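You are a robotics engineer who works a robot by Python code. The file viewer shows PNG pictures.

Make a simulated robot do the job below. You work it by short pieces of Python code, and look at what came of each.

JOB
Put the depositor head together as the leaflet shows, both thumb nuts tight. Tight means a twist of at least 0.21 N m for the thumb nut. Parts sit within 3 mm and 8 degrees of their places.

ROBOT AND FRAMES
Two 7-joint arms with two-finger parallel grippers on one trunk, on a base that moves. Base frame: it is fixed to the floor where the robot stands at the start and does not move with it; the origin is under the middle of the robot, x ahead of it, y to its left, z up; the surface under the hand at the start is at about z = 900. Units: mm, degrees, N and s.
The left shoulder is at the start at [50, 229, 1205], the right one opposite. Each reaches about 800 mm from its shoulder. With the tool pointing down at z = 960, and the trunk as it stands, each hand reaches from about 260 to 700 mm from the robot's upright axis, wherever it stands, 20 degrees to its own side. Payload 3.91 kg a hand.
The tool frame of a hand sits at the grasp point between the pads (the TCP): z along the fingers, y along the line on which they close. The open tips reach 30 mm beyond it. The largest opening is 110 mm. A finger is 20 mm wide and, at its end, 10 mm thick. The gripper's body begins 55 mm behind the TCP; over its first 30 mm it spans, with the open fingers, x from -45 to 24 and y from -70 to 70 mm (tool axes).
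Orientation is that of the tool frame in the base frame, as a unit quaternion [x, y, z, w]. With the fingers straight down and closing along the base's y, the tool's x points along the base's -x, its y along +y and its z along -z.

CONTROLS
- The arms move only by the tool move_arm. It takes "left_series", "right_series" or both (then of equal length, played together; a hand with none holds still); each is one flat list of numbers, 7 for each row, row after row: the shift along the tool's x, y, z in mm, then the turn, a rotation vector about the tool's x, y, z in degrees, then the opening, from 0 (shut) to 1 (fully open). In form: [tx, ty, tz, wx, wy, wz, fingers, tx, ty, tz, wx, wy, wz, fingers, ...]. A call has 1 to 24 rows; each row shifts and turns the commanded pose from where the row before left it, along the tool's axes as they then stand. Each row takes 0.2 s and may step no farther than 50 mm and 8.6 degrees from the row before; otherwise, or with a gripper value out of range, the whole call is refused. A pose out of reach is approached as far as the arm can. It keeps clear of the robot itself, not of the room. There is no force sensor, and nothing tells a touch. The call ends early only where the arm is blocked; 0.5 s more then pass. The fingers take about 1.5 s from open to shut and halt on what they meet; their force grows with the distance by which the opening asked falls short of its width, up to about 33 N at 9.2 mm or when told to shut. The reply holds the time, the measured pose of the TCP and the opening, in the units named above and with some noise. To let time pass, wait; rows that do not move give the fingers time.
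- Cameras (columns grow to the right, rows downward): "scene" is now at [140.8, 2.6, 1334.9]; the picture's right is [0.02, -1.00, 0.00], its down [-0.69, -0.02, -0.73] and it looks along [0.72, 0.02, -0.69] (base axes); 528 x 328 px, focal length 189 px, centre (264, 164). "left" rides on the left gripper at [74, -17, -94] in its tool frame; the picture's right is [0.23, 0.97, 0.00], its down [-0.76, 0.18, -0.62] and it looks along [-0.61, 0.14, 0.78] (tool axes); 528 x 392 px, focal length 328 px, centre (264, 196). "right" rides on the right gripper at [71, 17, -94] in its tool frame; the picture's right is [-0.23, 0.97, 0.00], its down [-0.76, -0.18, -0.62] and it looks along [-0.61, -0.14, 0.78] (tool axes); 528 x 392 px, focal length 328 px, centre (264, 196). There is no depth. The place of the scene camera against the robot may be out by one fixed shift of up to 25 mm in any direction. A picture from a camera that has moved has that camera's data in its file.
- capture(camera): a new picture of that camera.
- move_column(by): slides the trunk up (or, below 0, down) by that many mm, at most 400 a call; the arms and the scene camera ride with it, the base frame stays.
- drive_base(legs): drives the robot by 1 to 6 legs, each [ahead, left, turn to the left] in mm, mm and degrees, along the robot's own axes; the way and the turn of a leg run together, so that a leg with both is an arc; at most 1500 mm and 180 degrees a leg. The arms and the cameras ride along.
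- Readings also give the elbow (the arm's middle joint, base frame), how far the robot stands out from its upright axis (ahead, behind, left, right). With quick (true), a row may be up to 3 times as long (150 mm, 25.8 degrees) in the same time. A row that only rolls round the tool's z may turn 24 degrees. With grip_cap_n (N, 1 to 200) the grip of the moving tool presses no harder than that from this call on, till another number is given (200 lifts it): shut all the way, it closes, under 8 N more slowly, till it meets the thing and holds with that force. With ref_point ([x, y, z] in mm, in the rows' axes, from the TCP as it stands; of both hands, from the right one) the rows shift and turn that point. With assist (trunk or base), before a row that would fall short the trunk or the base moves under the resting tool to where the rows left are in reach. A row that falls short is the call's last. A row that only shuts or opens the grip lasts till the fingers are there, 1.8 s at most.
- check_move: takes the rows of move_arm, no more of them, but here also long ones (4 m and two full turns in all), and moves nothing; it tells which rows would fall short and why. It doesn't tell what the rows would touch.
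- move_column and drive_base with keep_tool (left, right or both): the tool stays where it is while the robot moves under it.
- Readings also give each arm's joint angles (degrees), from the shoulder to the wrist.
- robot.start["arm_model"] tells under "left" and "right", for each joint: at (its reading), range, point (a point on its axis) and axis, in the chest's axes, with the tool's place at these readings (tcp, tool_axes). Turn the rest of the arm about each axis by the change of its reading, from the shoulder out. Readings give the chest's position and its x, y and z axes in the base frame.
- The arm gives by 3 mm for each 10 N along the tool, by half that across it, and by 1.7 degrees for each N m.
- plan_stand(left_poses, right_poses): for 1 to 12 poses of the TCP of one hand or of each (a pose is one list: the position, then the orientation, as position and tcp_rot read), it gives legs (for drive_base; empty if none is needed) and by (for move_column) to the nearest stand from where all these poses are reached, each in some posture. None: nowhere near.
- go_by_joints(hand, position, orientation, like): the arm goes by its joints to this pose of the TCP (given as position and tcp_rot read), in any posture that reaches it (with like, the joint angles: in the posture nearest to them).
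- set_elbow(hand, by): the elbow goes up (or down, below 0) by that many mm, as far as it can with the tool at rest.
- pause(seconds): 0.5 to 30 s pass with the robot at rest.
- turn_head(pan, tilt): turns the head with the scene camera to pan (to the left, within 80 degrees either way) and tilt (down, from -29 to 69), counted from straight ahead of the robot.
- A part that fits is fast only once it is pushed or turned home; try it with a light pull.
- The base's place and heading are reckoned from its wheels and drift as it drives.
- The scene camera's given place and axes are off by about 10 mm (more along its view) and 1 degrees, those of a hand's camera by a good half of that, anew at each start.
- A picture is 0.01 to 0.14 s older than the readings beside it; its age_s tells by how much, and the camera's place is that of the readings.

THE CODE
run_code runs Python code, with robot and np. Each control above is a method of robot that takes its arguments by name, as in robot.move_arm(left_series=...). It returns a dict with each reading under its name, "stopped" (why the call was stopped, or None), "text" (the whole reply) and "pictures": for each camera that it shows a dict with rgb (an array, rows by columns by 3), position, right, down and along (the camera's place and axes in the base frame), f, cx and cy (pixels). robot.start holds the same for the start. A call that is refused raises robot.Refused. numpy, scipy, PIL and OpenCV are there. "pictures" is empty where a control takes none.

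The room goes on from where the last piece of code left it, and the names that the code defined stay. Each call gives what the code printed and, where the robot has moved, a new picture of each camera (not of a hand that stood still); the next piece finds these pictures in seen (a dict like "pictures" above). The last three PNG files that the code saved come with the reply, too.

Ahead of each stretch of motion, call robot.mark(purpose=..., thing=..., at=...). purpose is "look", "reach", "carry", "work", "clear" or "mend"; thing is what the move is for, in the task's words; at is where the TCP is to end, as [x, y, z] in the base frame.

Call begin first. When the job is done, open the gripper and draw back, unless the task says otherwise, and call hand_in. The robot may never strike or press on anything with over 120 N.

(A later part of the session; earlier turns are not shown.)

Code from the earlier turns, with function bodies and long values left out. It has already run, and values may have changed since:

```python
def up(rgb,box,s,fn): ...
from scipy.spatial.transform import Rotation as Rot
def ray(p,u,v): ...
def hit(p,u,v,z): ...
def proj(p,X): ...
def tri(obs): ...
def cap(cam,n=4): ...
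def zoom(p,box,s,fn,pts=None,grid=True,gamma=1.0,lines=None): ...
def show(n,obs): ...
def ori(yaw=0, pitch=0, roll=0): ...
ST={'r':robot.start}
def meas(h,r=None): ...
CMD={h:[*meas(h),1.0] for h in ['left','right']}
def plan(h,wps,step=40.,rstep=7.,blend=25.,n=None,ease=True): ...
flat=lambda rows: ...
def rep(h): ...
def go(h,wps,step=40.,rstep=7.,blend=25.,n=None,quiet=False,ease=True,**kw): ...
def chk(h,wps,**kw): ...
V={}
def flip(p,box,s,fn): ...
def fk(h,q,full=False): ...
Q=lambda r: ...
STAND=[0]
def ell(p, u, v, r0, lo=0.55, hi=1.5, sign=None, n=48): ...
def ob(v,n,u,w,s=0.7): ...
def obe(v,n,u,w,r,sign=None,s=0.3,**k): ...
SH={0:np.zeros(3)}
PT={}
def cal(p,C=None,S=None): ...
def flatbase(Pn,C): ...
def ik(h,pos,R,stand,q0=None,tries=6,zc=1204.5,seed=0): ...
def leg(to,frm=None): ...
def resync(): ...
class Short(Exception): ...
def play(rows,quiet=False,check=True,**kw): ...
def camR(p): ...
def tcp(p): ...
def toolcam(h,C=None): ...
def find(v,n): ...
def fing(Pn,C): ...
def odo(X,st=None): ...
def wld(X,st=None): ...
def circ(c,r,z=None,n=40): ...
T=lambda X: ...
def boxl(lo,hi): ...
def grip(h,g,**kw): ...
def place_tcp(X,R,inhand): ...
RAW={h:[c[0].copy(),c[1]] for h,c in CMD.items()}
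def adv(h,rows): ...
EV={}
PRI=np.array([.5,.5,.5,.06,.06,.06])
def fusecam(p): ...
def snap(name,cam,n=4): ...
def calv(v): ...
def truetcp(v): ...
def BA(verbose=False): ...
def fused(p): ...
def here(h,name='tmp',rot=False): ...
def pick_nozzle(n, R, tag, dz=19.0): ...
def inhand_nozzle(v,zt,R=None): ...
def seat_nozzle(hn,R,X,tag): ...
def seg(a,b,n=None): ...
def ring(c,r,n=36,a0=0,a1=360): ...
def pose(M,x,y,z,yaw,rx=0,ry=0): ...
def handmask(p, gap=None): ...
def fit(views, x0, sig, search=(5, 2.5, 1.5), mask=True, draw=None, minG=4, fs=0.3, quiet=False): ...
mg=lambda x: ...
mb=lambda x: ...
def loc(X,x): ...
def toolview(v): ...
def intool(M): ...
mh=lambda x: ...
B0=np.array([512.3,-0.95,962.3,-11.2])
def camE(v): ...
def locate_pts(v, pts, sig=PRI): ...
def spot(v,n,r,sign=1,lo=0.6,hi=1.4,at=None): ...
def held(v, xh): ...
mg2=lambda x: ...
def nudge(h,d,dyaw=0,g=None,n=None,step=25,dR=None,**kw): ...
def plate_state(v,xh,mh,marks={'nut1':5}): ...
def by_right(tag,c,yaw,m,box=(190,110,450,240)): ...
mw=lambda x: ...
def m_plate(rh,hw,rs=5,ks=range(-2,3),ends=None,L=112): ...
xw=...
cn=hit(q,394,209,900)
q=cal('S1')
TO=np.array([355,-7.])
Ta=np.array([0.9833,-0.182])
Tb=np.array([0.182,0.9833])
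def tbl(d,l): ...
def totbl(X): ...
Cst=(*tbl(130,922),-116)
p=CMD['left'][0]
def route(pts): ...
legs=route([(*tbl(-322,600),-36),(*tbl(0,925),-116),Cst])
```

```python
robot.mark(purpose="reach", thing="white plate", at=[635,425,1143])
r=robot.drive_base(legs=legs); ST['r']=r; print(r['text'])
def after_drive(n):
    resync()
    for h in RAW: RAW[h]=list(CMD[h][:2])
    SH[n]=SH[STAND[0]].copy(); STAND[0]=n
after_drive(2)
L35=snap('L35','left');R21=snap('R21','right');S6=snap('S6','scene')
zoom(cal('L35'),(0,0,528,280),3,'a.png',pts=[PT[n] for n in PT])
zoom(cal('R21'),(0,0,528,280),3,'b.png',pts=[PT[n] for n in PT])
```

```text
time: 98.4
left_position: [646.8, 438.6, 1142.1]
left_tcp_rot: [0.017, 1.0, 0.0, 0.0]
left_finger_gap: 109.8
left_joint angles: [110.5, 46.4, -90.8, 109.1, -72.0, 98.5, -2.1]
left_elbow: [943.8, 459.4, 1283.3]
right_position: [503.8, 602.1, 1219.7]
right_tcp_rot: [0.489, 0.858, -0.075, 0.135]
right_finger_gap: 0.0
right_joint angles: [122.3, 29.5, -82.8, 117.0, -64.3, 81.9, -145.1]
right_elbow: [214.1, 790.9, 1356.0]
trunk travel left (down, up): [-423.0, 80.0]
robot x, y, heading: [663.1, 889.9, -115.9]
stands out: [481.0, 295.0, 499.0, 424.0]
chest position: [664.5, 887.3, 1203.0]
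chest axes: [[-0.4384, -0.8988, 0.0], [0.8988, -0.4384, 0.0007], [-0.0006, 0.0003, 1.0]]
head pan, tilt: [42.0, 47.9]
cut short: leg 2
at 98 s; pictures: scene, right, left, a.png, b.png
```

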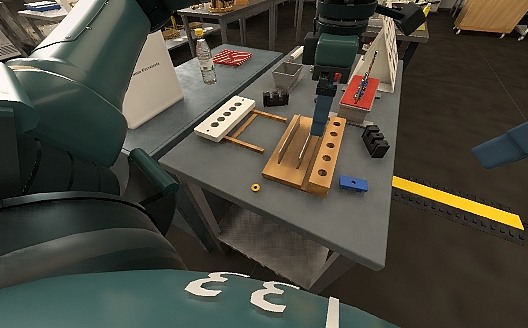

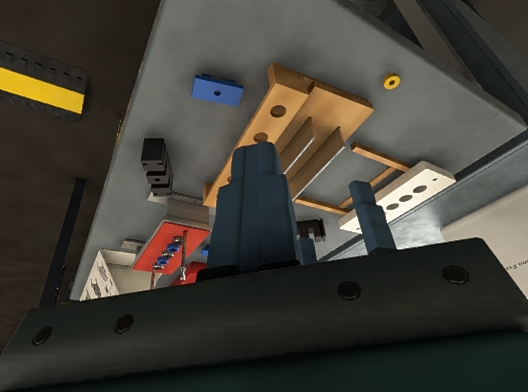

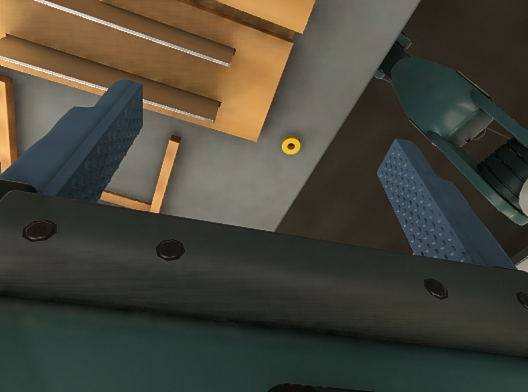

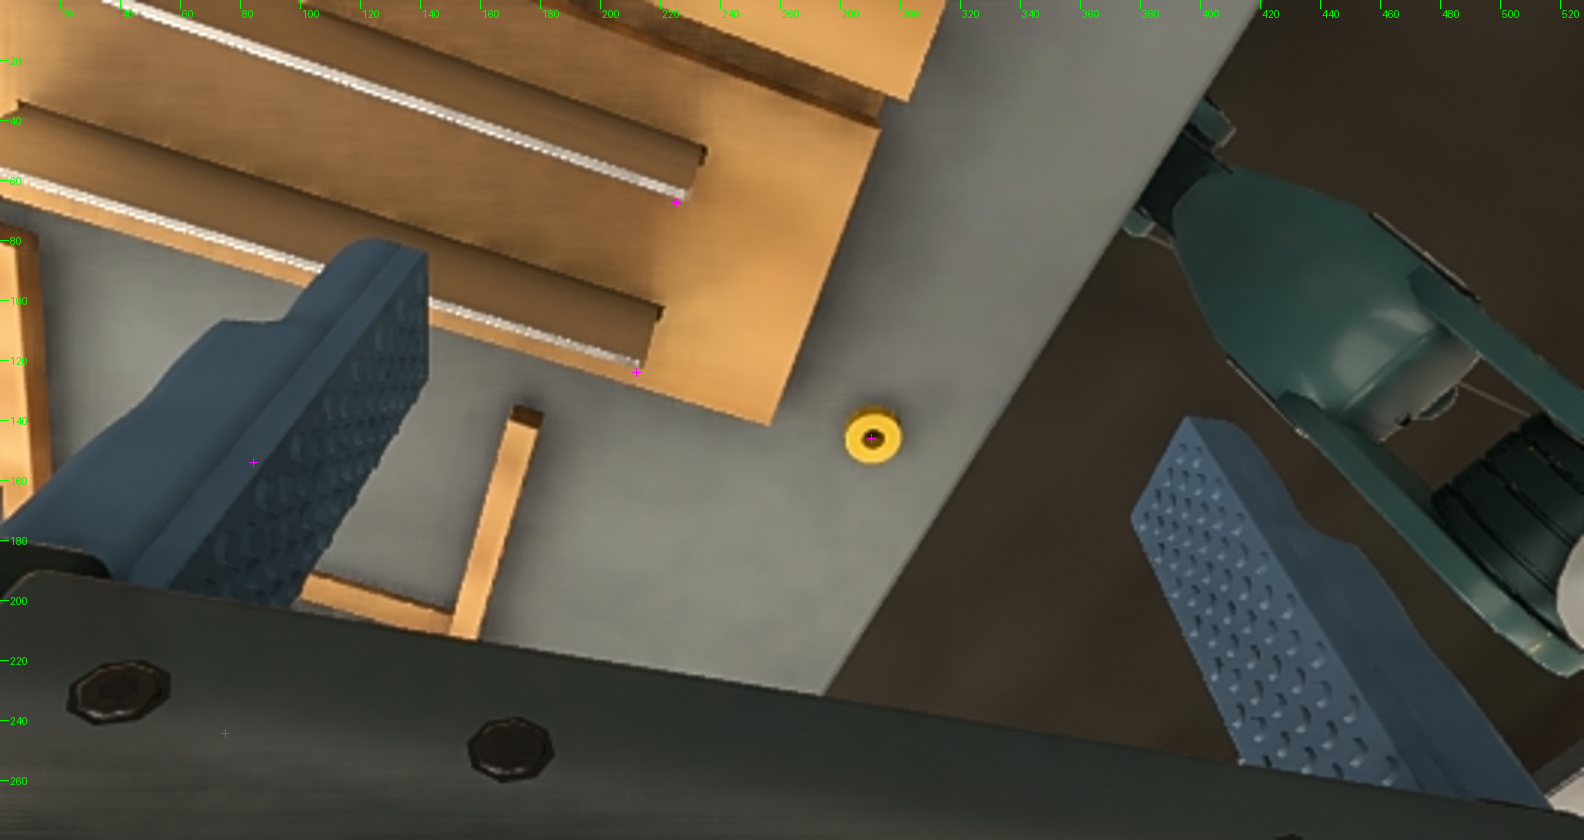

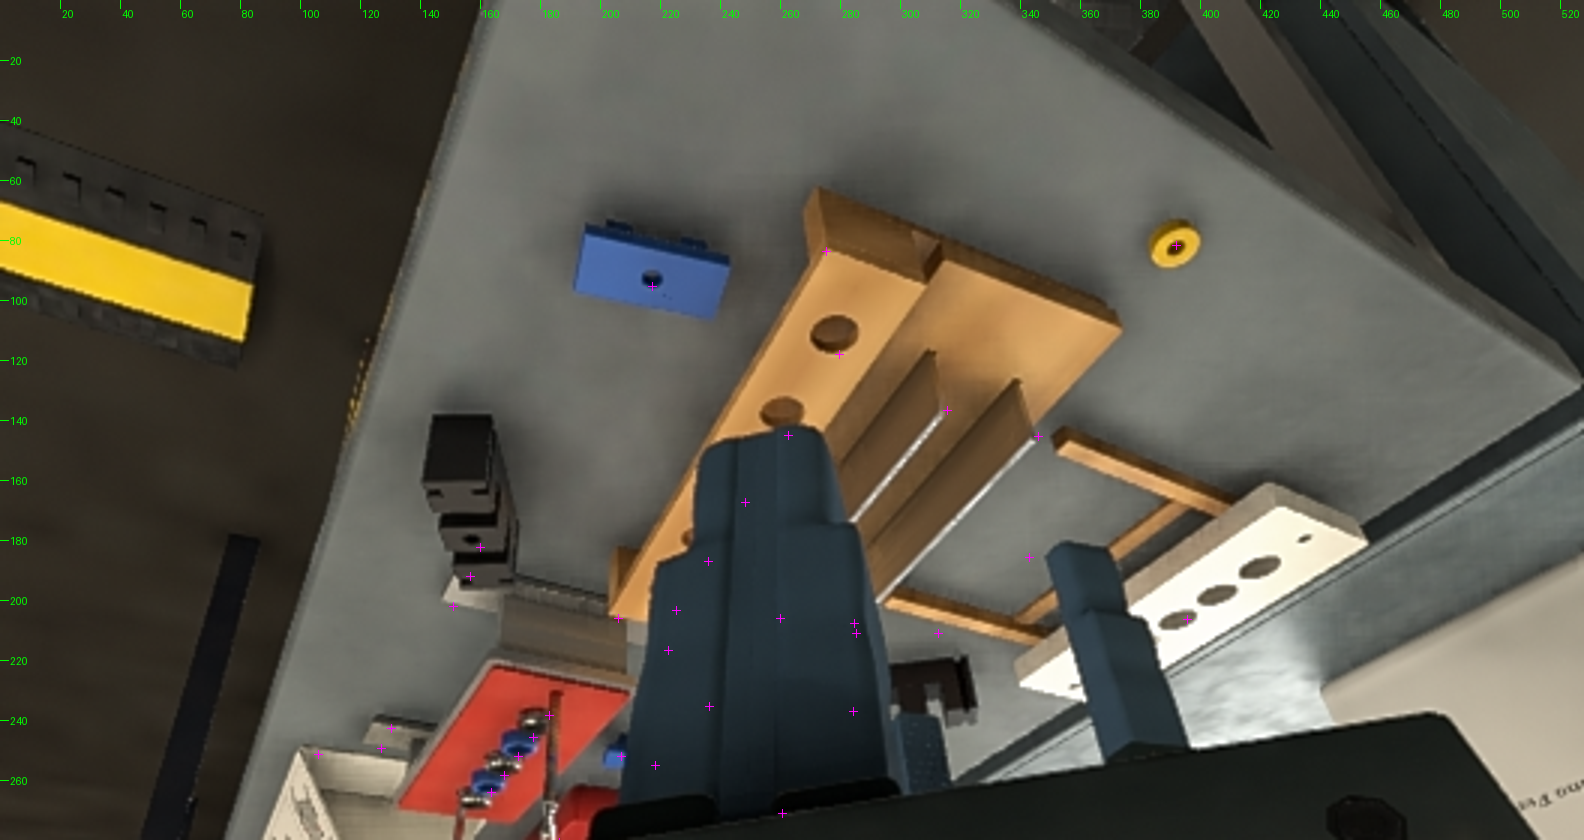

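```python
print(r['stopped'],r.get('cut short'))
q=cal('R21')
for u,v in [(87,72),(79,122),(0,41),(0,98),(81,180),(52,278)]: X=hit(q,u,v,0); print(X,totbl(X))
q=cal('S6')
for u,v in [(393,172),(393,200),(527,205),(523,243)]: X=hit(q,u,v,0); print('S',X,totbl(X))
obe('L35','yel1',291,146,3.6,sign=1,lo=0.6,hi=1.4); obe('R21','yel1',392,82.5,3,sign=1,lo=0.6,hi=1.4); obe('R21','cap1',217.3,92.7,3.2,sign=1,lo=0.6,hi=1.4); obe('R21','eb1',157.3,179.7,2.4,sign=1,lo=0.6,hi=1.4)
ob('L35','sp1L',228.5,65); ob('L35','sp2L',213,121.5); ob('R21','sp1L',314.5,137.5); ob('R21','sp2L',345.5,145.7); ob('R21','rkB',275.5,82.5)
ob('L35','hdL',256.3,141.7); ob('R21','hdL',373.7,109.3); ob('L13','hdL',37,151.5); ob('L21','hdL',20.5,45)
BA(['yel1','cap1','eb1','sp1L','sp2L','sp1R','sp2R','hdL'])
zoom(V['S6'],(340,120,528,290),6,'a.png',gamma=0.7)
```

```text
None leg 2
[ 121.2 -321.4    0. ] [-172.6 -351.7]
[  60.2 -631.9    0. ] [-176.1 -668.2]
[-177.  -262.4    0. ] [-476.6 -347.9]
[-251.1 -563.6    0. ] [-494.7 -657.6]
[   22.9 -1125.7     0. ] [ -123.  -1160.5]
[ -384.2 -2807.2     0. ] [ -217.2 -2888. ]
S [-102.3 -576.6    0. ] [-346.  -643.3]
S [ -56.7 -266.3    0. ] [-357.7 -329.9]
S [-1027.9  -491.5     0. ] [-1271.7  -728.1]
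S [-830.8 -139.9    0. ] [-1141.8  -346.5]
L35 yel1 [291.13, 146.49] [3.73, 3.21] 0.1
R21 yel1 [392.05, 82.73] [3.23, 2.1] 0.09
R21 cap1 [217.39, 92.91] [3.39, 2.84] 0.09
R21 eb1 [157.33, 179.81] [2.64, 1.5] 0.02
left [-3.63  8.37  1.16 -0.67  0.14  0.12] +- [0.27 0.32 0.51 0.08 0.07 0.06]
right [  0.28  -2.67 -14.92   0.18   0.64   0.44] +- [0.34 0.43 0.6  0.1  0.08 0.08]
stand 1 [-0.18  1.66  0.48] +- [0.53 0.51 0.07]
stand 2 [11.51 -4.46  1.81] +- [1.52 1.08 0.17]
rms 0.317 bad: [(('R4', 'sLtop'), [1.6, 0.8])]
yel1 [763.6 494.7 905.5] +- [1.  0.9 1. ]
cap1 [524.5 415.3 917.5] +- [0.8 0.6 0.7]
eb1 [464.9 235.1 945. ] +- [0.6 0.5 0.7]
sp1L [671.1 409.6 957.8] +- [0.9 0.8 1.1]
sp2L [726.2 404.2 956.9] +- [1.  0.9 1.1]
sp1R [650.7 214.5 956.8] +- [1.7 1.  2.2]
sp2R [705.  208.8 957.5] +- [2.1 1.1 2.4]
hdL [760.7 452.  917.3] +- [1.2 1.  1.3]
at 98 s; pictures: a.png
```

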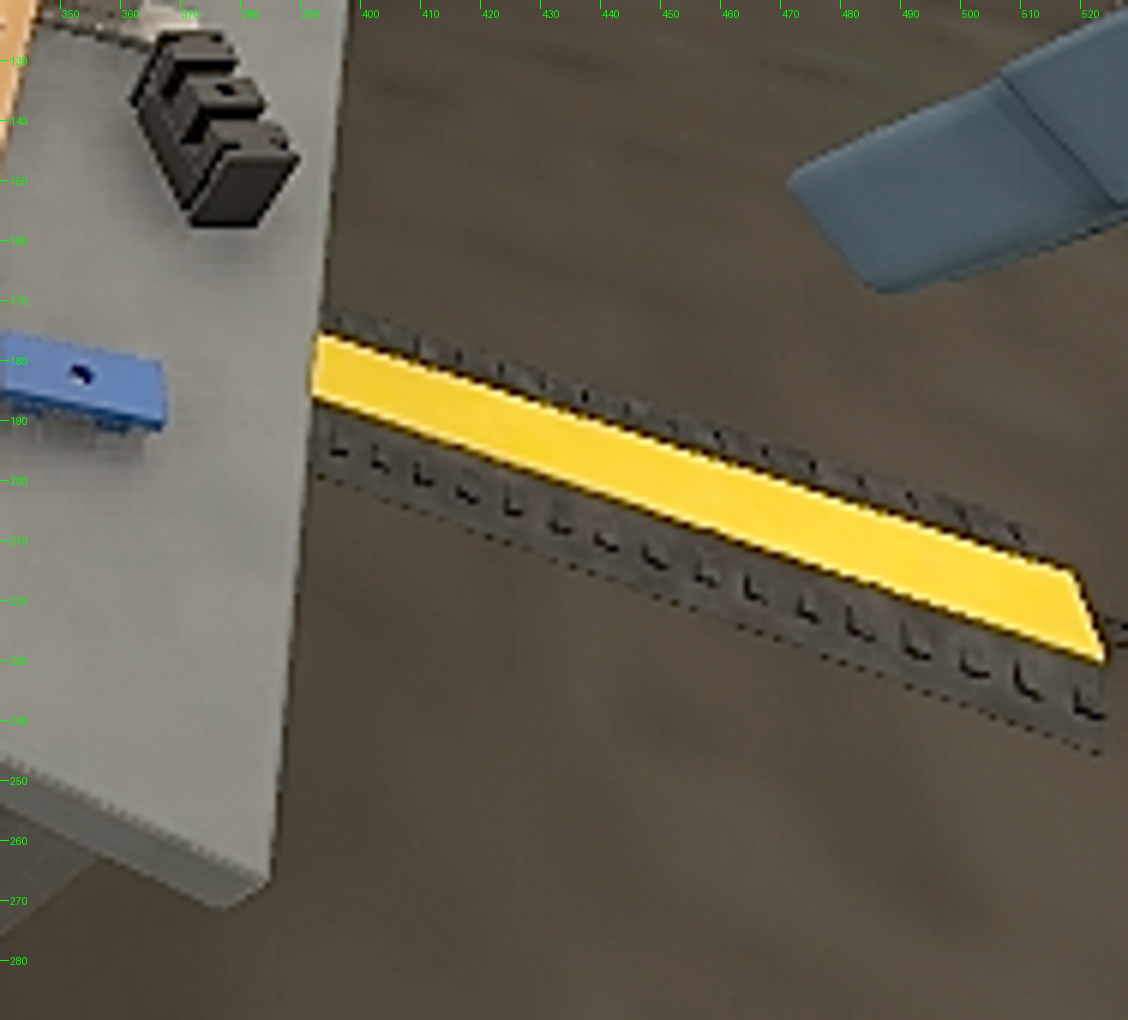

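```python
dy=SH[2][2]; Rw=ori(90+xw[3]-dy); g=odo(xw[:3]); print(g)
robot.mark(purpose="reach", thing="white plate", at=[g[0],g[1],946])
wp=[([850,300,1100],ori(50)),(g+[0,-3,85],Rw)]
chk('left',wp+[(g+[0,0,14],Rw)],blend=60)
go('left',wp,blend=60,rstep=8)
L36=here('left','L36',rot=True)
mw=lambda x:pose(m_plate(14.2,48.06,4.5,ends=124),*x[:4])
xw2=fit([(cal('L36'),mw)],xw[:4],[8,8,2,2],search=(8,4,2,1.5),draw={0:((50,0,480,260),3,'a.png')}); print(xw2-xw[:4])
S7=snap('S7','scene')
```

```text
[956.5 228.8 931.6]
every row is in reach
left at [ 960.   225.5 1016.7] err [ 3.5 -0.3  0.1] rot err [-0.1  0.2  0. ] gap 109.8 J [97.7, 71.4, -100.7, 68.0, -86.4, 87.5, 10.6] elb [1054.2, 512.2, 1213.3] t 101.4
fit [960.24 239.01 931.57 -10.19] +- [0.03 0.06 0.1  0.03] [(235, 0.1)]
[-0.1  0.8 -0.  -0.3]
at 101 s; pictures: scene, left, a.png
```

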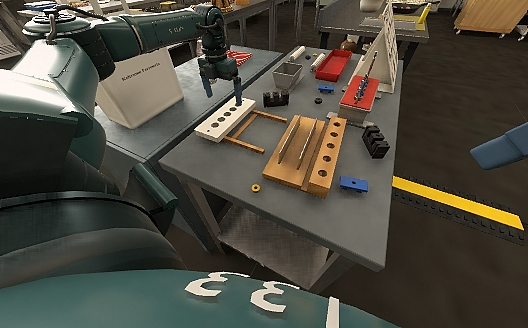

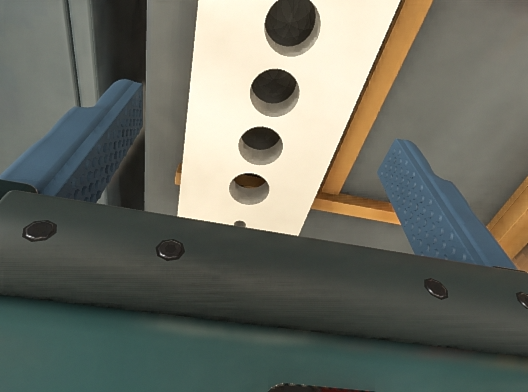

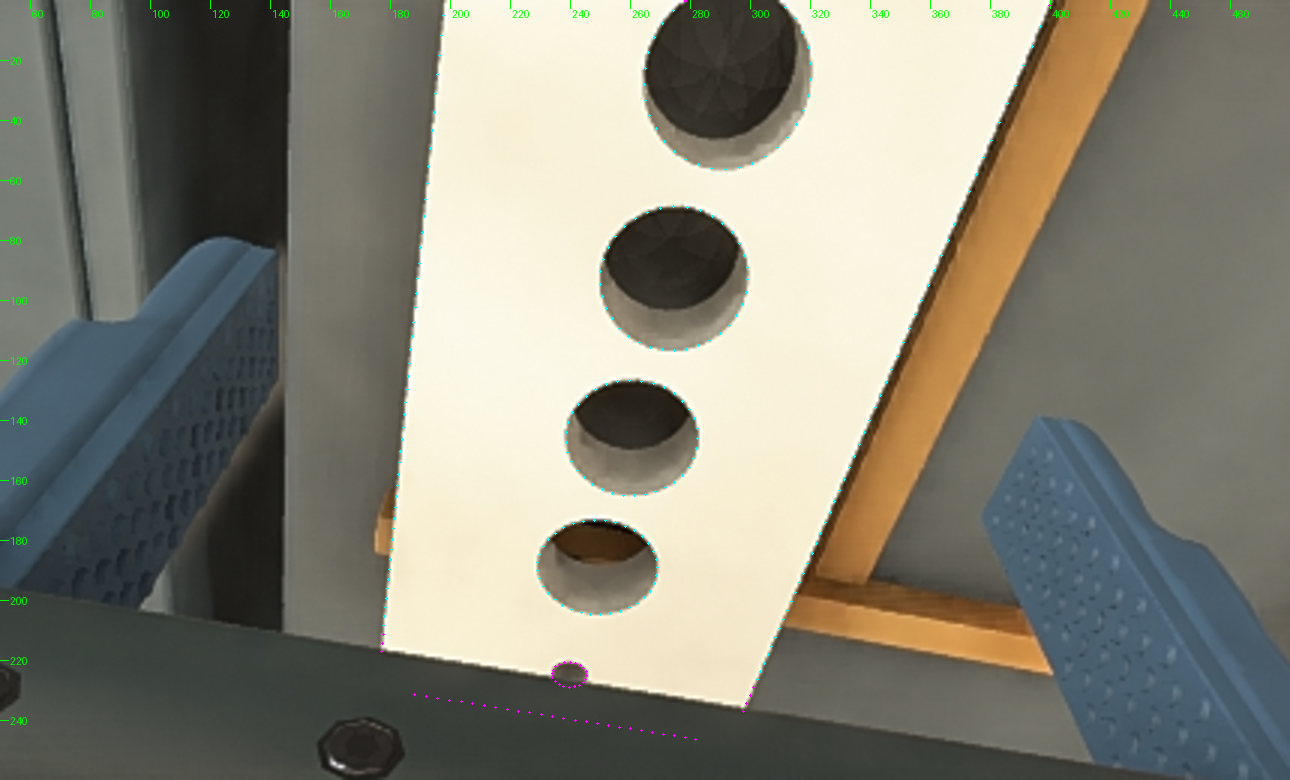

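```python
Rw=ori(90+xw2[3]-dy); g=odo(xw2[:3])+[0,0,13]
go('left',[(g+[0,0,35],Rw),(g,Rw)],step=25,quiet=True)
L37=snap('L37','left')
mhw=lambda x:intool(pose(m_plate(14.2,48.06,4.5),*x[:6]))
xh=fit([(toolview('L37'),mhw)],[0,0,-13,-90,0,0],[3,3,3,1,.2,.2],search=(8,4,1.5))
```

```text
fit [  0.26  -2.53 -13.94 -89.81  -0.32   0.05] +- [0.04 0.03 0.07 0.05 0.09 0.11] [(140, 0.2)]
at 103 s; pictures: scene, left
```

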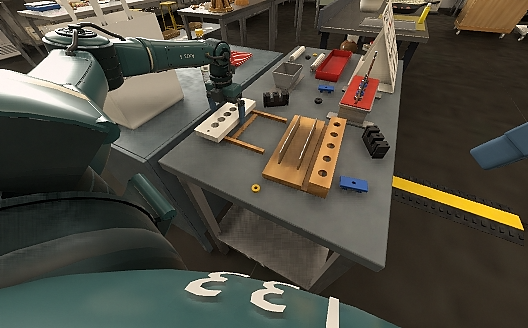

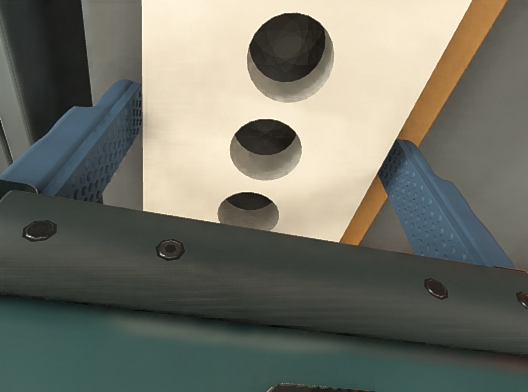

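```python
grip('left',0.0)
Est=(*tbl(-302,10),-36)
# the pose over the studs, as seen from the front stand, is the carrying pose
def rel(pw,Rw_,frm,to):
    Z=Rot.from_euler('z',to[2]-frm[2],degrees=True); return Z.apply(np.array(pw,float)-[frm[0],frm[1],0])+[to[0],to[1],0],Z*Rw_
now=ST['r']['robot x, y, heading']
pc,Rc=rel([530,15,1150],ori(78.8),Est,now); print(pc,Rc.as_euler('ZYX',degrees=True))
robot.mark(purpose="carry", thing="white plate", at=[512,-1,1000])
p=CMD['left'][0]
wp=[(p+[0,0,70],None),([840,320,1110],ori(50)),(pc,Rc)]
go('left',wp,blend=50,step=35,rstep=7)
L38=snap('L38','left'); xh=fit([(toolview('L38'),mhw)],[0,0,-14,-90,0,0],[3,3,3,1,1,1],search=(5,3,1.5))
def stand_for(h,pos,R):
    r=robot.plan_stand(**{h+'_poses':[[*map(float,pos),*Q(R)]]}); L=r['legs']
    if L is None: return None
    x,y,hd=ST['r']['robot x, y, heading']
    for a,l,t in L:
        d=Rot.from_euler('z',hd,degrees=True).apply([a,l,0]); x+=d[0];y+=d[1];hd+=t
    return np.round(totbl([x,y])).tolist(),round(hd),r['by']
for n,X in [('roller1',[717,-402,940]),('roller2',[850,-505,940]),('yellow',[750,-541,935]),('nut',[783,-474,935])]:
    for pitch in (0,30,60):
        print(n,totbl(X),pitch,stand_for('right',X,ori(-10,pitch)),stand_for('left',X,ori(-10,pitch)))
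```

```text
gap 95.8 t 103.8
[ 703.8  419.4 1150. ] [178.9   0.  180. ]
left at [ 702.6  419.6 1148.8] err [-1.2  0.2 -1.2] rot err [ 0.1 -0.6  0.1] gap 95.8 J [110.4, 55.4, -89.4, 110.8, -72.7, 102.4, -7.7] elb [988.3, 473.1, 1274.1] t 107.4
fit [  0.52   0.08 -13.6  -89.75  -0.42   0.26] +- [0.04 0.03 0.07 0.05 0.11 0.13] [(127, 0.17)]
roller1 [ 427.8 -322.5] 0 None None
roller1 [ 427.8 -322.5] 30 None ([-356.0, -14.0], -116, -100.0)
roller1 [ 427.8 -322.5] 60 None ([-336.0, 58.0], -116, -100.0)
roller2 [ 577.4 -399.6] 0 None None
roller2 [ 577.4 -399.6] 30 None None
roller2 [ 577.4 -399.6] 60 None None
yellow [ 485.6 -453.2] 0 None None
yellow [ 485.6 -453.2] 30 None None
yellow [ 485.6 -453.2] 60 None ([-356.0, -14.0], -116, -100.0)
nut [ 505.8 -381.3] 0 None None
nut [ 505.8 -381.3] 30 None None
nut [ 505.8 -381.3] 60 None ([-356.0, -14.0], -116, -100.0)
at 107 s; pictures: scene, left
```

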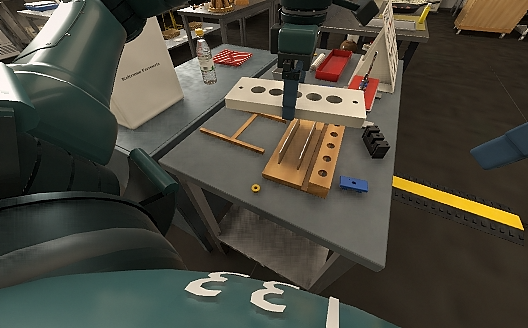

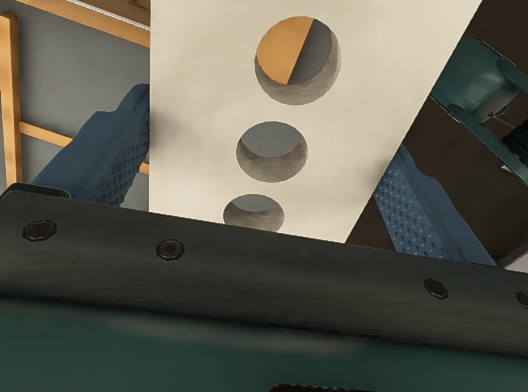

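```python
def odo_stand(d,l,hd):
    p=odo([*tbl(d,l),0]); return (p[0],p[1],hd-SH[STAND[0]][2])
legs=route([odo_stand(0,945,-114),odo_stand(-345,600,-35.5),odo_stand(-312,12,-35.5)]); print(legs)
r=robot.drive_base(legs=legs); ST['r']=r; print(r['stopped']); print(r['text'])
after_drive(3)
L39=snap('L39','left');R22=snap('R22','right');S8=snap('S8','scene')
zoom(cal('L39'),(0,0,528,280),3,'a.png',pts=[PT[n] for n in ['nut1','cap2']])
zoom(cal('R22'),(100,0,528,280),3.5,'b.png',pts=[PT[n] for n in ['nut1','eb1','sLtop','fLl','fLr','fRl','fRr']])
```

```text
[[19.041286208186794, -122.55316819903796, 0.09382613180363819], [174.28298404687413, -498.68559283266615, 78.5], [278.5325358973059, -518.8965492215051, 0.0]]
None
time: 118.2
left_position: [480.0, 9.0, 1149.1]
left_tcp_rot: [-0.625, 0.781, 0.003, 0.001]
left_finger_gap: 95.8
left_joint angles: [110.3, 55.6, -89.3, 110.8, -72.7, 102.4, -8.1]
left_elbow: [484.5, 302.8, 1271.0]
right_position: [260.7, -148.0, 1218.3]
right_tcp_rot: [-0.164, 0.974, 0.028, 0.153]
right_finger_gap: 0.0
right_joint angles: [122.2, 29.6, -82.9, 117.2, -64.4, 81.7, -145.0]
right_elbow: [17.5, -399.6, 1356.3]
trunk travel left (down, up): [-424.0, 79.0]
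robot x, y, heading: [15.1, 63.3, -37.7]
stands out: [476.0, 295.0, 535.0, 424.0]
chest position: [13.6, 64.7, 1205.1]
chest axes: [[0.7936, -0.6084, -0.0008], [0.6084, 0.7936, 0.0001], [0.0006, -0.0006, 1.0]]
head pan, tilt: [42.0, 47.9]
cut short: leg 2
at 118 s; pictures: scene, right, left, a.png, b.png
```

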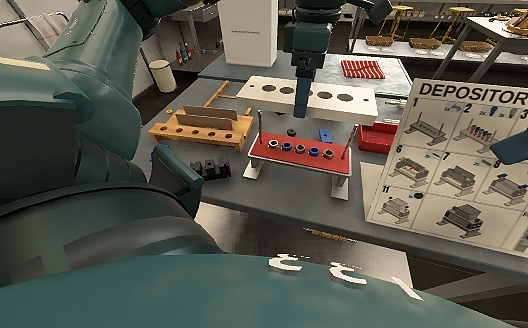

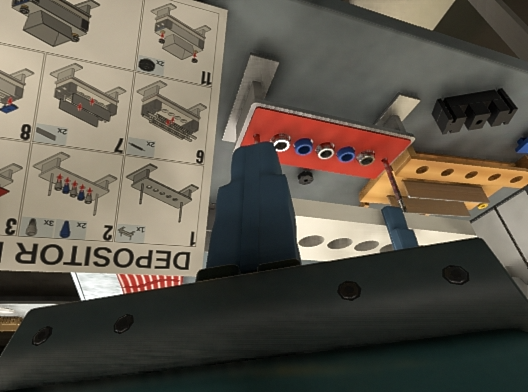

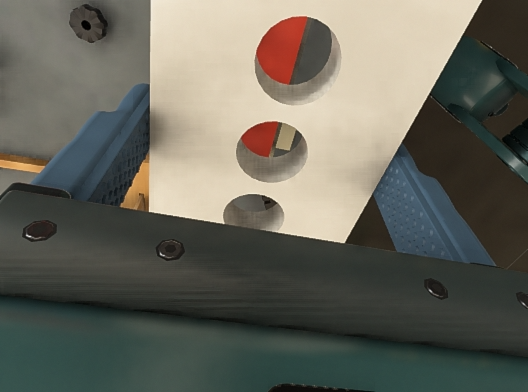

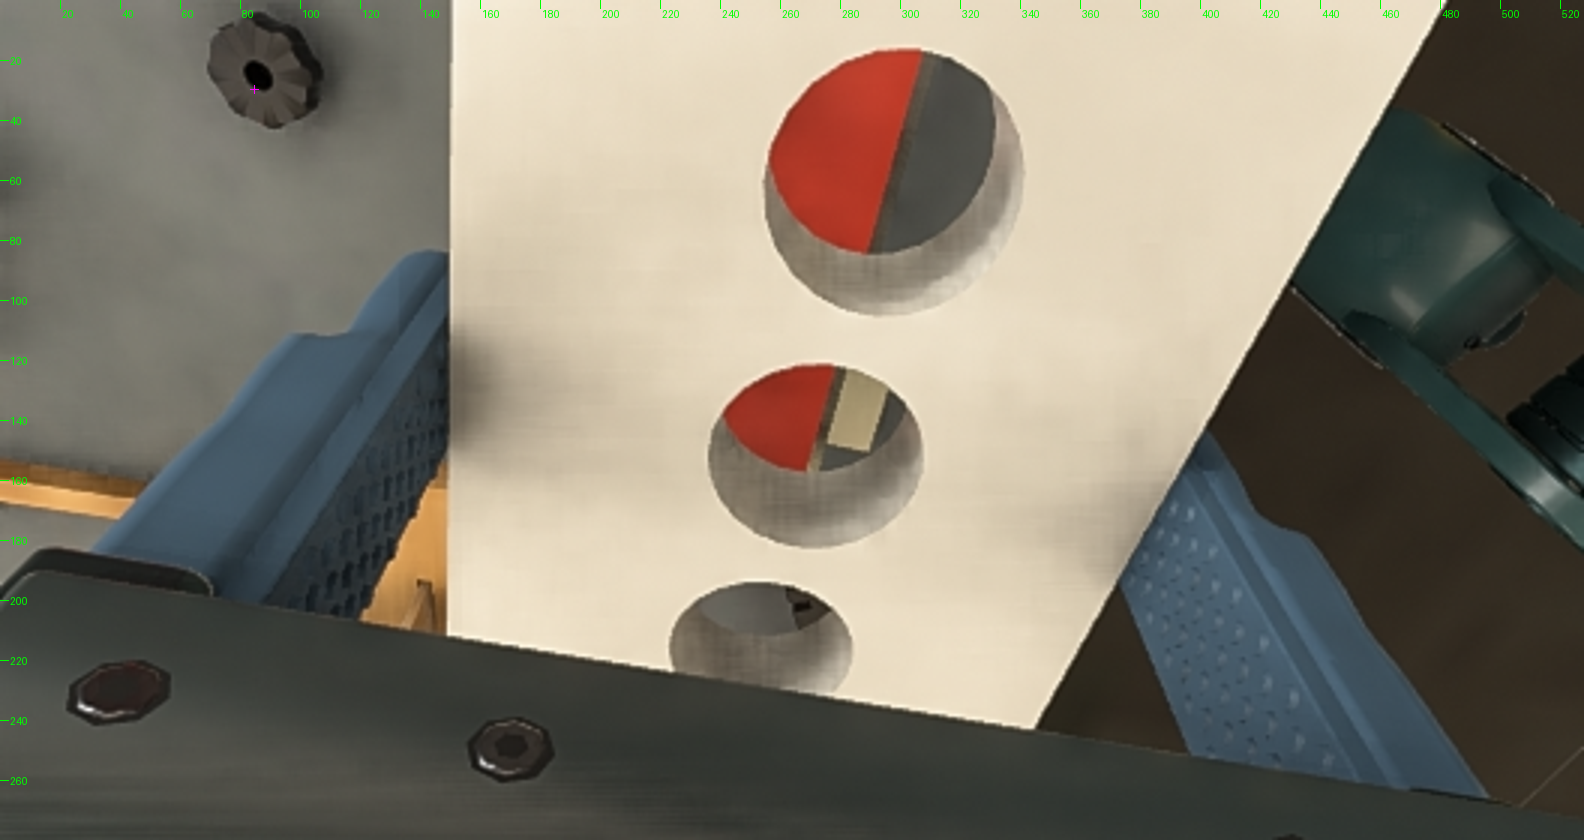

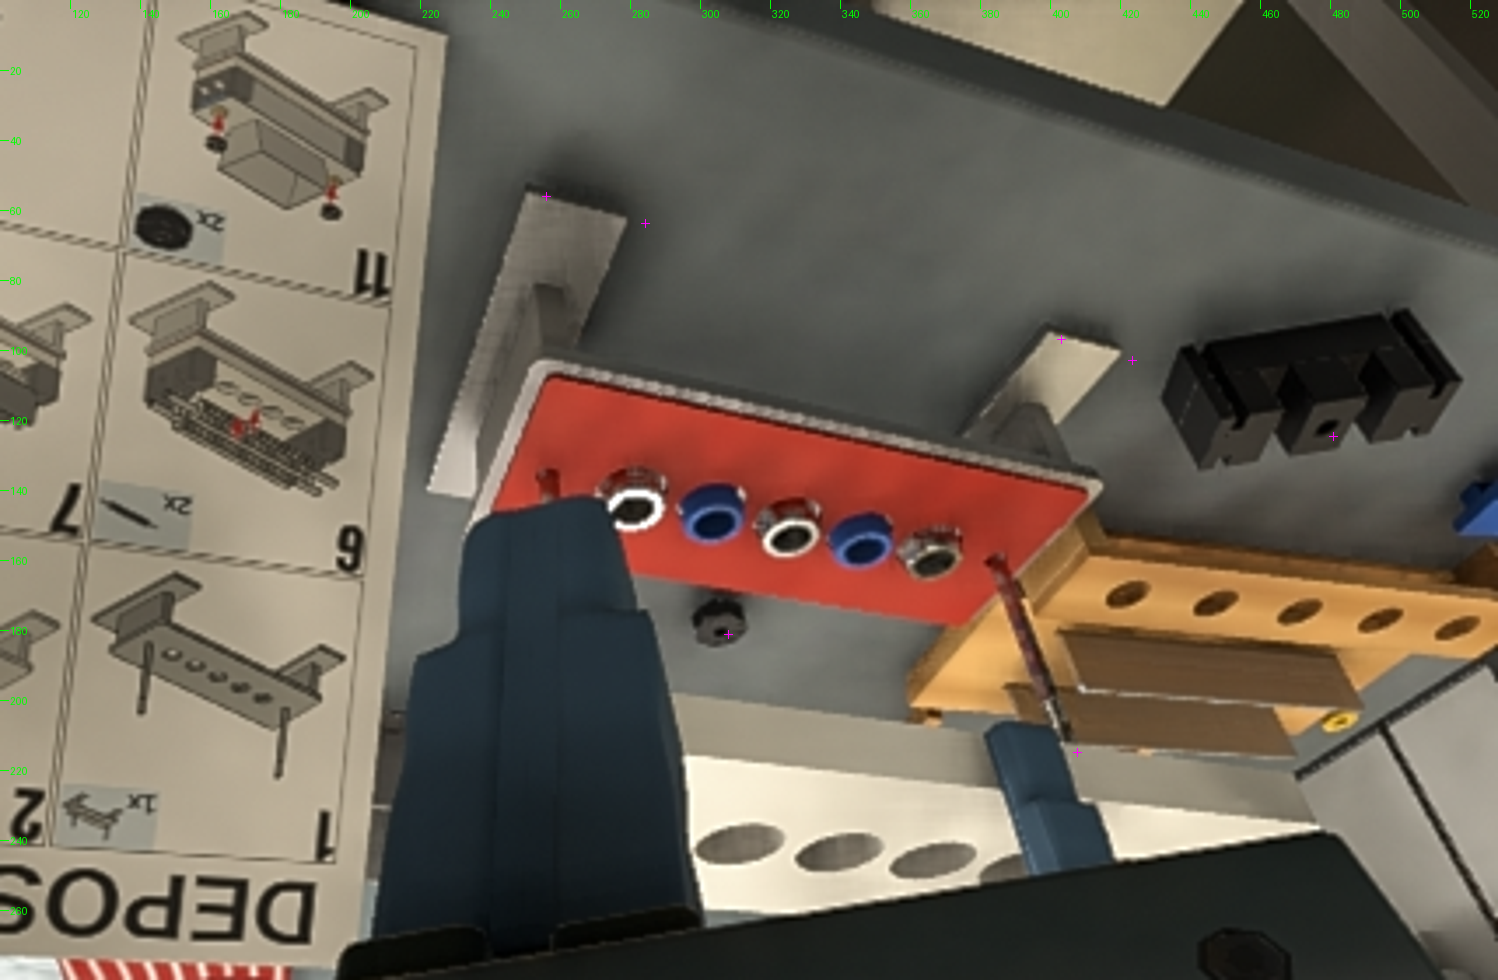

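```python
obe('L39','nut1',85.8,25.3,4.7,sign=1,lo=0.6,hi=1.4); obe('L34','nut1',108.7,40,4.7,sign=1,lo=0.6,hi=1.4)
obe('R22','eb1',479.3,122,2.8,sign=1,lo=0.6,hi=1.4); ob('R22','nut1',306.3,180.6,0.4)
for n,u,w in [('fLl',420.2,100.2),('fLr',399.7,94.7),('fRl',278.8,61.8),('fRr',250.3,54.2),('yel1',482.8,206),('sp1R',409,197),('sp1L',489,202)]: ob('R22',n,u,w,0.5)
obe('R22','t2',304,149.2,5,sign=1,lo=0.6,hi=1.3); obe('R22','t4',346.3,156.3,4.6,sign=1,lo=0.6,hi=1.3)
obe('R20','t2',283.3,123.6,5.8,sign=1,lo=0.6,hi=1.3); obe('R20','t4',331,134.3,5.4,sign=1,lo=0.6,hi=1.3); obe('L34','t4',257.5,88.5,10,sign=1,lo=0.7,hi=1.25)
for n,u,w in [('fLl',411.6,73.8),('fLr',389.5,66.3),('nut1',289.3,164.2)]: ob('R20',n,u,w,0.5)
ob('L34','fLf',174.8,105.3,0.5); ob('L39','fLl',289.6,150.6,0.5)
obe('L28','nut1',91.3,53.8,5,sign=1,lo=0.6,hi=1.4);obe('L32','nut1',15,107,7,sign=1,lo=0.6,hi=1.4)
BA(['t2','t4','h2','h4','nut1'])
mB=lambda x:pose(np.concatenate([seg([s*52.1,-112,0],[s*52.1,112,0],74) for s in(-1,1)]+[seg([-40,s*129.9,0],[40,s*129.9,0],26) for s in(-1,1)]),*x[:4])
mG=lambda x:pose(m_plate(14.25,48.1,4.4,ks=[],ends=124),*x[:4])
for v in ['L34','R20','R22']:
    print(v); x=fit([(calv(v),mG)],[*B0[:2],965.3,B0[3]],[3,3,.2,1],search=(2,1.5))
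x=fit([(calv('L1'),mB),(calv('R4'),mB),(calv('R0'),mB),(calv('L0'),mB)],B0,[2,2,2,1],search=(2.5,1.5))
```

```text
L39 nut1 [86.15, 25.29] [5.61, 3.91] 0.01
L34 nut1 [109.4, 39.76] [5.27, 3.98] 0.01
R22 eb1 [479.18, 122.1] [3.31, 1.57] 0.05
R22 t2 [304.16, 150.04] [5.96, 3.79] 0.02
R22 t4 [347.03, 157.56] [5.82, 3.33] 0.07
R20 t2 [283.23, 123.86] [6.53, 4.82] 0.08
R20 t4 [330.82, 134.22] [6.34, 4.11] 0.08
L34 t4 [258.6, 89.42] [10.52, 10.44] 0.08
L28 nut1 [91.31, 53.84] [5.94, 4.2] 0.04
L32 nut1 [15.88, 106.25] [9.1, 5.47] 0.09
left [-3.56  8.34  1.05 -0.68  0.12  0.13] +- [0.27 0.31 0.49 0.07 0.07 0.06]
right [  0.2   -2.77 -14.99   0.15   0.66   0.43] +- [0.32 0.4  0.58 0.09 0.07 0.07]
stand 1 [-0.05  1.79  0.5 ] +- [0.5  0.47 0.07]
stand 2 [11.6  -4.18  1.83] +- [1.48 1.06 0.17]
stand 3 [13.82  1.48  1.07] +- [0.7  0.66 0.1 ]
rms 0.313 bad: [(('R4', 'sLtop'), [1.6, 0.9])]
t2 [504.7 -37.2 978.1] +- [5.  1.9 5. ]
t4 [519.6  33.6 976.7] +- [0.6 0.6 0.8]
h2 [505.1 -36.4 962.3] +- [0.5 0.5 0.5]
h4 [519.2  34.2 962.3] +- [0.5 0.5 0.5]
nut1 [658.8  14.7 914.7] +- [0.6 0.6 0.8]
L34
fit [512.98  -0.64 965.06 -11.21] +- [0.06 0.15 0.16 0.06] [(137, 0.12)]
R20
fit [511.17  -1.52 965.64 -11.28] +- [0.15 0.12 0.18 0.07] [(162, 0.23)]
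R22
fit [511.17  -1.09 965.5  -11.28] +- [0.18 0.15 0.18 0.08] [(154, 0.15)]
fit [512.13  -0.85 962.91 -11.24] +- [0.06 0.05 0.09 0.03] [(162, 0.1), (175, 0.11), (137, 0.2), (163, 0.1)]
at 118 s; pictures: none, as the robot has not moved
```

```python
B0=np.array([512.25,-0.95,962.4,-11.22])
def aim(h,xh,c,yaw,tilt0=True):
    # hand pose (odometry frame) that puts the held part's frame level at c, yaw
    F=np.diag([-1.,1,-1]); Rl=(Rot.from_euler('z',xh[3],degrees=True)*Rot.from_euler('zyx',[0,xh[5],xh[4]],degrees=True)).as_matrix()
    R=Rot.from_matrix(Rot.from_euler('z',yaw-SH[STAND[0]][2],degrees=True).as_matrix()@(F@Rl).T)
    return odo(c)-R.apply(F@xh[:3]),R
xh=fit([(toolview('L39'),mhw)],xh,[3,3,3,1,.5,.5],search=(3,1.5))
here('left',rot=True)
g,R=aim('left',xh,[*B0[:2],1067+20+12],B0[3])
go('left',[(g+[0,0,30],R),(g,R)],step=20,blend=10)
L40=snap('L40','left'); d,dyaw,x=plate_state('L40',xh,mhw)
def by_right(tag,c,yaw,m,box=(190,110,470,260),ref=None):
    snap(tag,'right'); EV[tag]=fit([(camE(tag),lambda x:mG([511.2,-1.2,965.5,-11.28]) if ref is None else ref)],np.zeros(6),PRI,search=(2,1.5),quiet=True)
    x=fit([(calv(tag),lambda x:pose(m,*x[:6]))],[*c,yaw,0,0],[3,3,.3,1,.3,.5],search=(2.5,1.5),draw={0:(box,5,'a.png')},quiet=True)
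    with np.printoptions(precision=2): print('by right',x[:3]-B0[:3],x[3]-B0[3],x[4:])
by_right('R23',d+B0[:3],dyaw+B0[3],m_plate(14.2,48.06,4.5,ends=124))
zoom(calv('L40'),(200,0,360,240),5,'b.png',lines=[circ(PT['h%d'%k],9,977.2) for k in (2,3,4,5)]+[[PT['sLtop']+[s*3.9,-s*0.8,0],PT['sLtop']+[s*3.9,-s*0.8,-104]] for s in(1,-1)])
```

```text
fit [  0.5    0.06 -13.52 -89.77  -0.43   0.26] +- [0.04 0.03 0.07 0.05 0.1  0.13] [(130, 0.19)]
left at [ 496.5   -3.3 1114.6] err [-1.9 -0.5  2.1] rot err [-0.1 -0.  -0.1] gap 95.8 J [105.7, 54.7, -91.2, 108.8, -78.0, 98.4, -10.3] elb [489.3, 294.8, 1257.1] t 119.5
L40 nut1 pred [96.5 49.8] got [96.29, 49.95] [5.8 4.1] 0.09
view error L40 [ 0.09 -0.07  0.01  0.    0.01  0.01] res [ 0.03 -0.02]
in hand [  0.5    0.08 -13.51 -89.76  -0.47   0.2 ] 
offset [ -1.66  -0.48 138.26] yaw err -0.12 tilt [-0.06 -0.07]
by right [ -1.78  -1.11 138.2 ] -0.30483474055463056 [-0.09 -0.01]
at 119 s; pictures: scene, left, a.png, b.png
```

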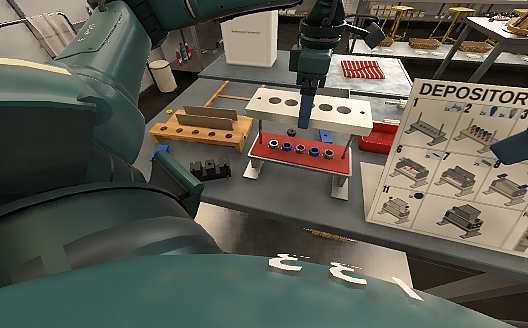

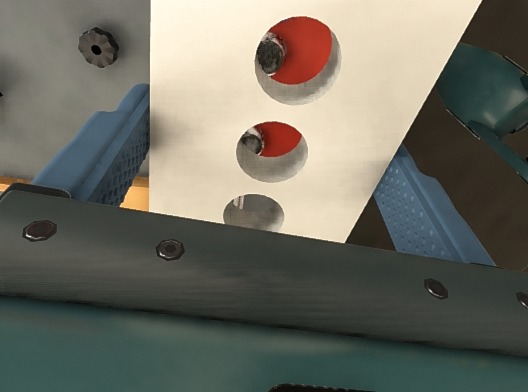

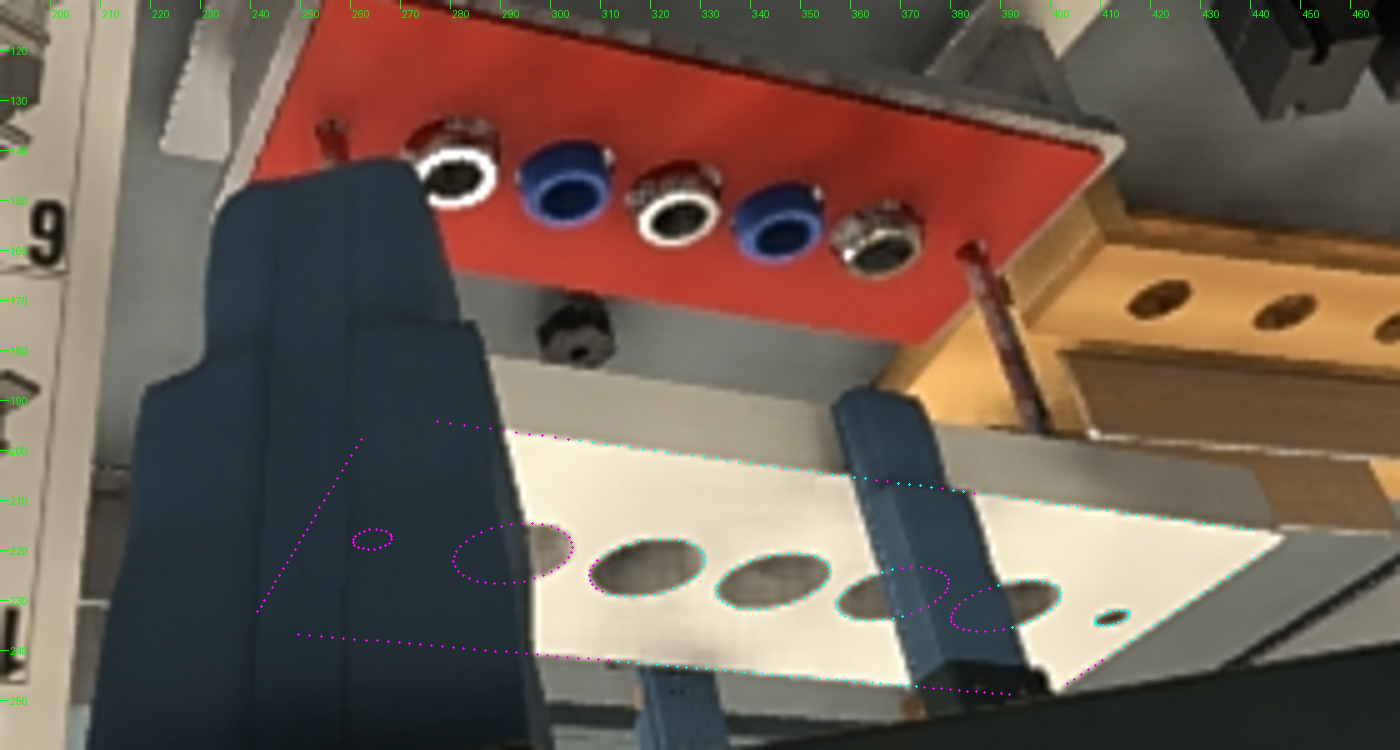

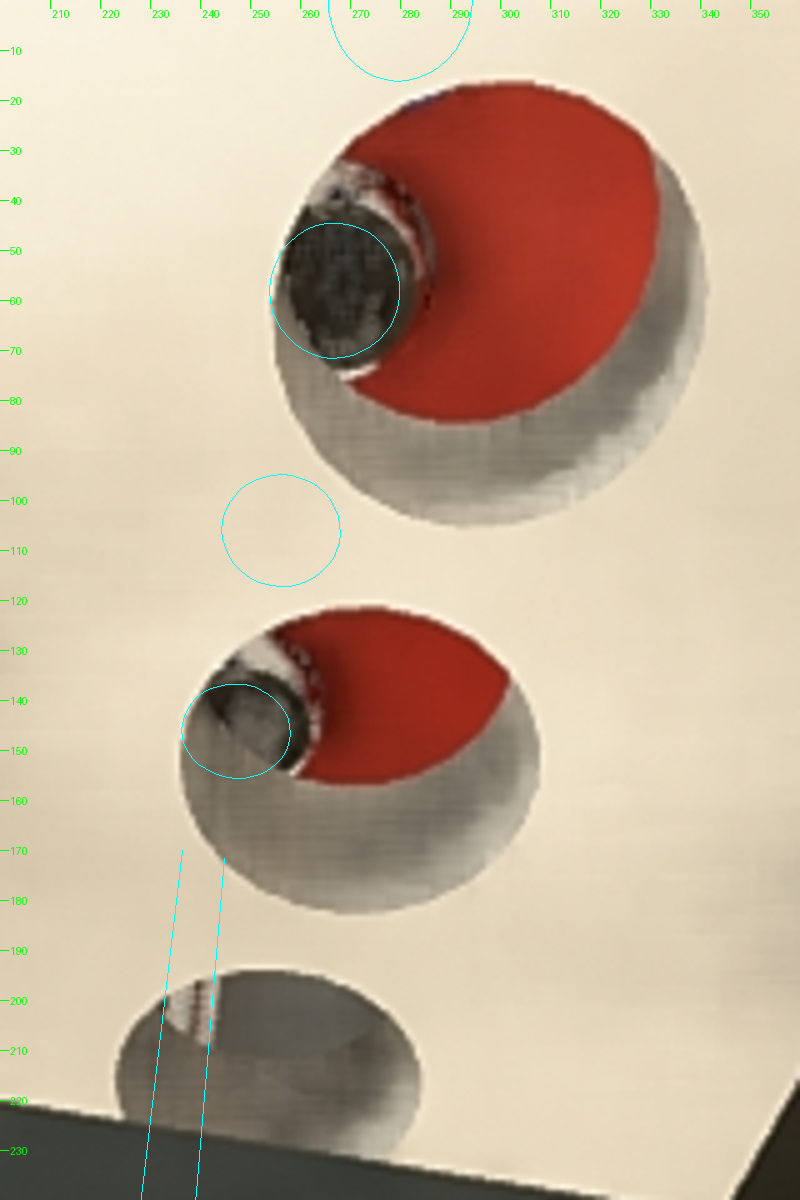

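```python
nudge('left',[1.5,0.6,-10],0.12,n=3)
L41=snap('L41','left'); d,dyaw,x=plate_state('L41',xh,mhw)
by_right('R24',d+B0[:3],dyaw+B0[3],m_plate(14.2,48.06,4.5,ends=124))
```

```text
L41 nut1 pred [94.9 52.3] got [94.94, 52.65] [5.9 4.3] 0.04
view error L41 [ 0.03 -0.16 -0.06  0.01 -0.    0.01] res [ 0.01 -0.05]
in hand [  0.5    0.09 -13.49 -89.76  -0.43   0.18] 
offset [  1.62   0.76 127.69] yaw err -0.19 tilt [-0.09 -0.08]
by right [ -1.15   0.5  127.54] -0.2736105973845131 [-0.02 -0.01]
at 120 s; pictures: scene, left, a.png
```

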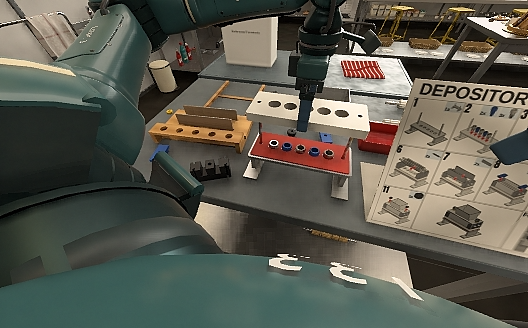

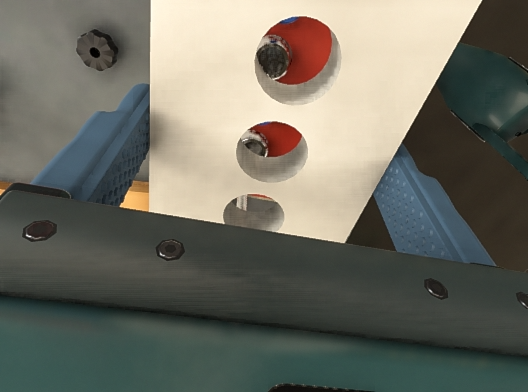

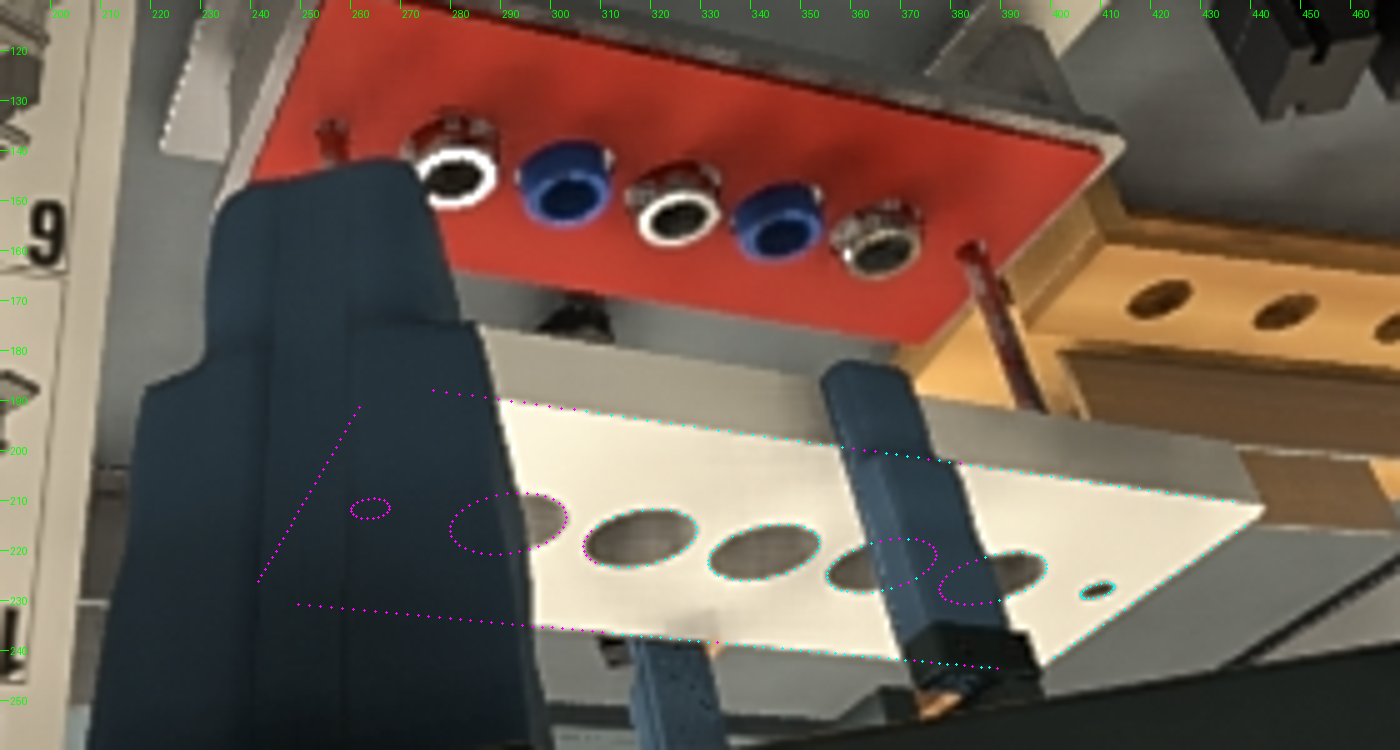

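```python
def studlines(n,z0=965,r=4.0,q=None):
    X=PT[n]; d=X[:2]-q['position'][:2]; t=np.array([-d[1],d[0],0])/np.linalg.norm(d)
    return [[X+s*r*t+[0,0,-1.5],np.r_[X[:2],z0]+s*r*t] for s in(1,-1)]
for v,fn in [('L40','a.png'),('L41','b.png')]:
    q=calv(v); zoom(q,(220,10,320,230),6,fn,lines=[circ(PT['h%d'%k],r,977.2) for k in (2,3,4,5) for r in (9,11.5)]+studlines('sLtop',q=q))
    print(v,V[v]['meas'][0],V[v]['rawcam'][0],V[v]['raw'][0],V[v]['J'])
q=calv('L34'); zoom(q,(215,0,315,230),6,'c.png',lines=[circ(PT['h%d'%k],r,977.2) for k in (2,3,4,5) for r in (9,11.5)]+studlines('sLtop',q=q))
```

```text
L40 [ 496.5   -3.3 1114.6] [ 497.9   -2.7 1113.1] [ 498.4   -2.6 1112.8] [105.7, 54.7, -91.2, 108.8, -78.0, 98.4, -10.3]
L41 [ 499.6   -1.2 1104. ] [ 501.6   -3.7 1102.6] [ 499.9   -2.1 1102.8] [104.6, 55.1, -91.7, 109.1, -79.1, 97.3, -10.8]
at 120 s; pictures: a.png, b.png, c.png
```

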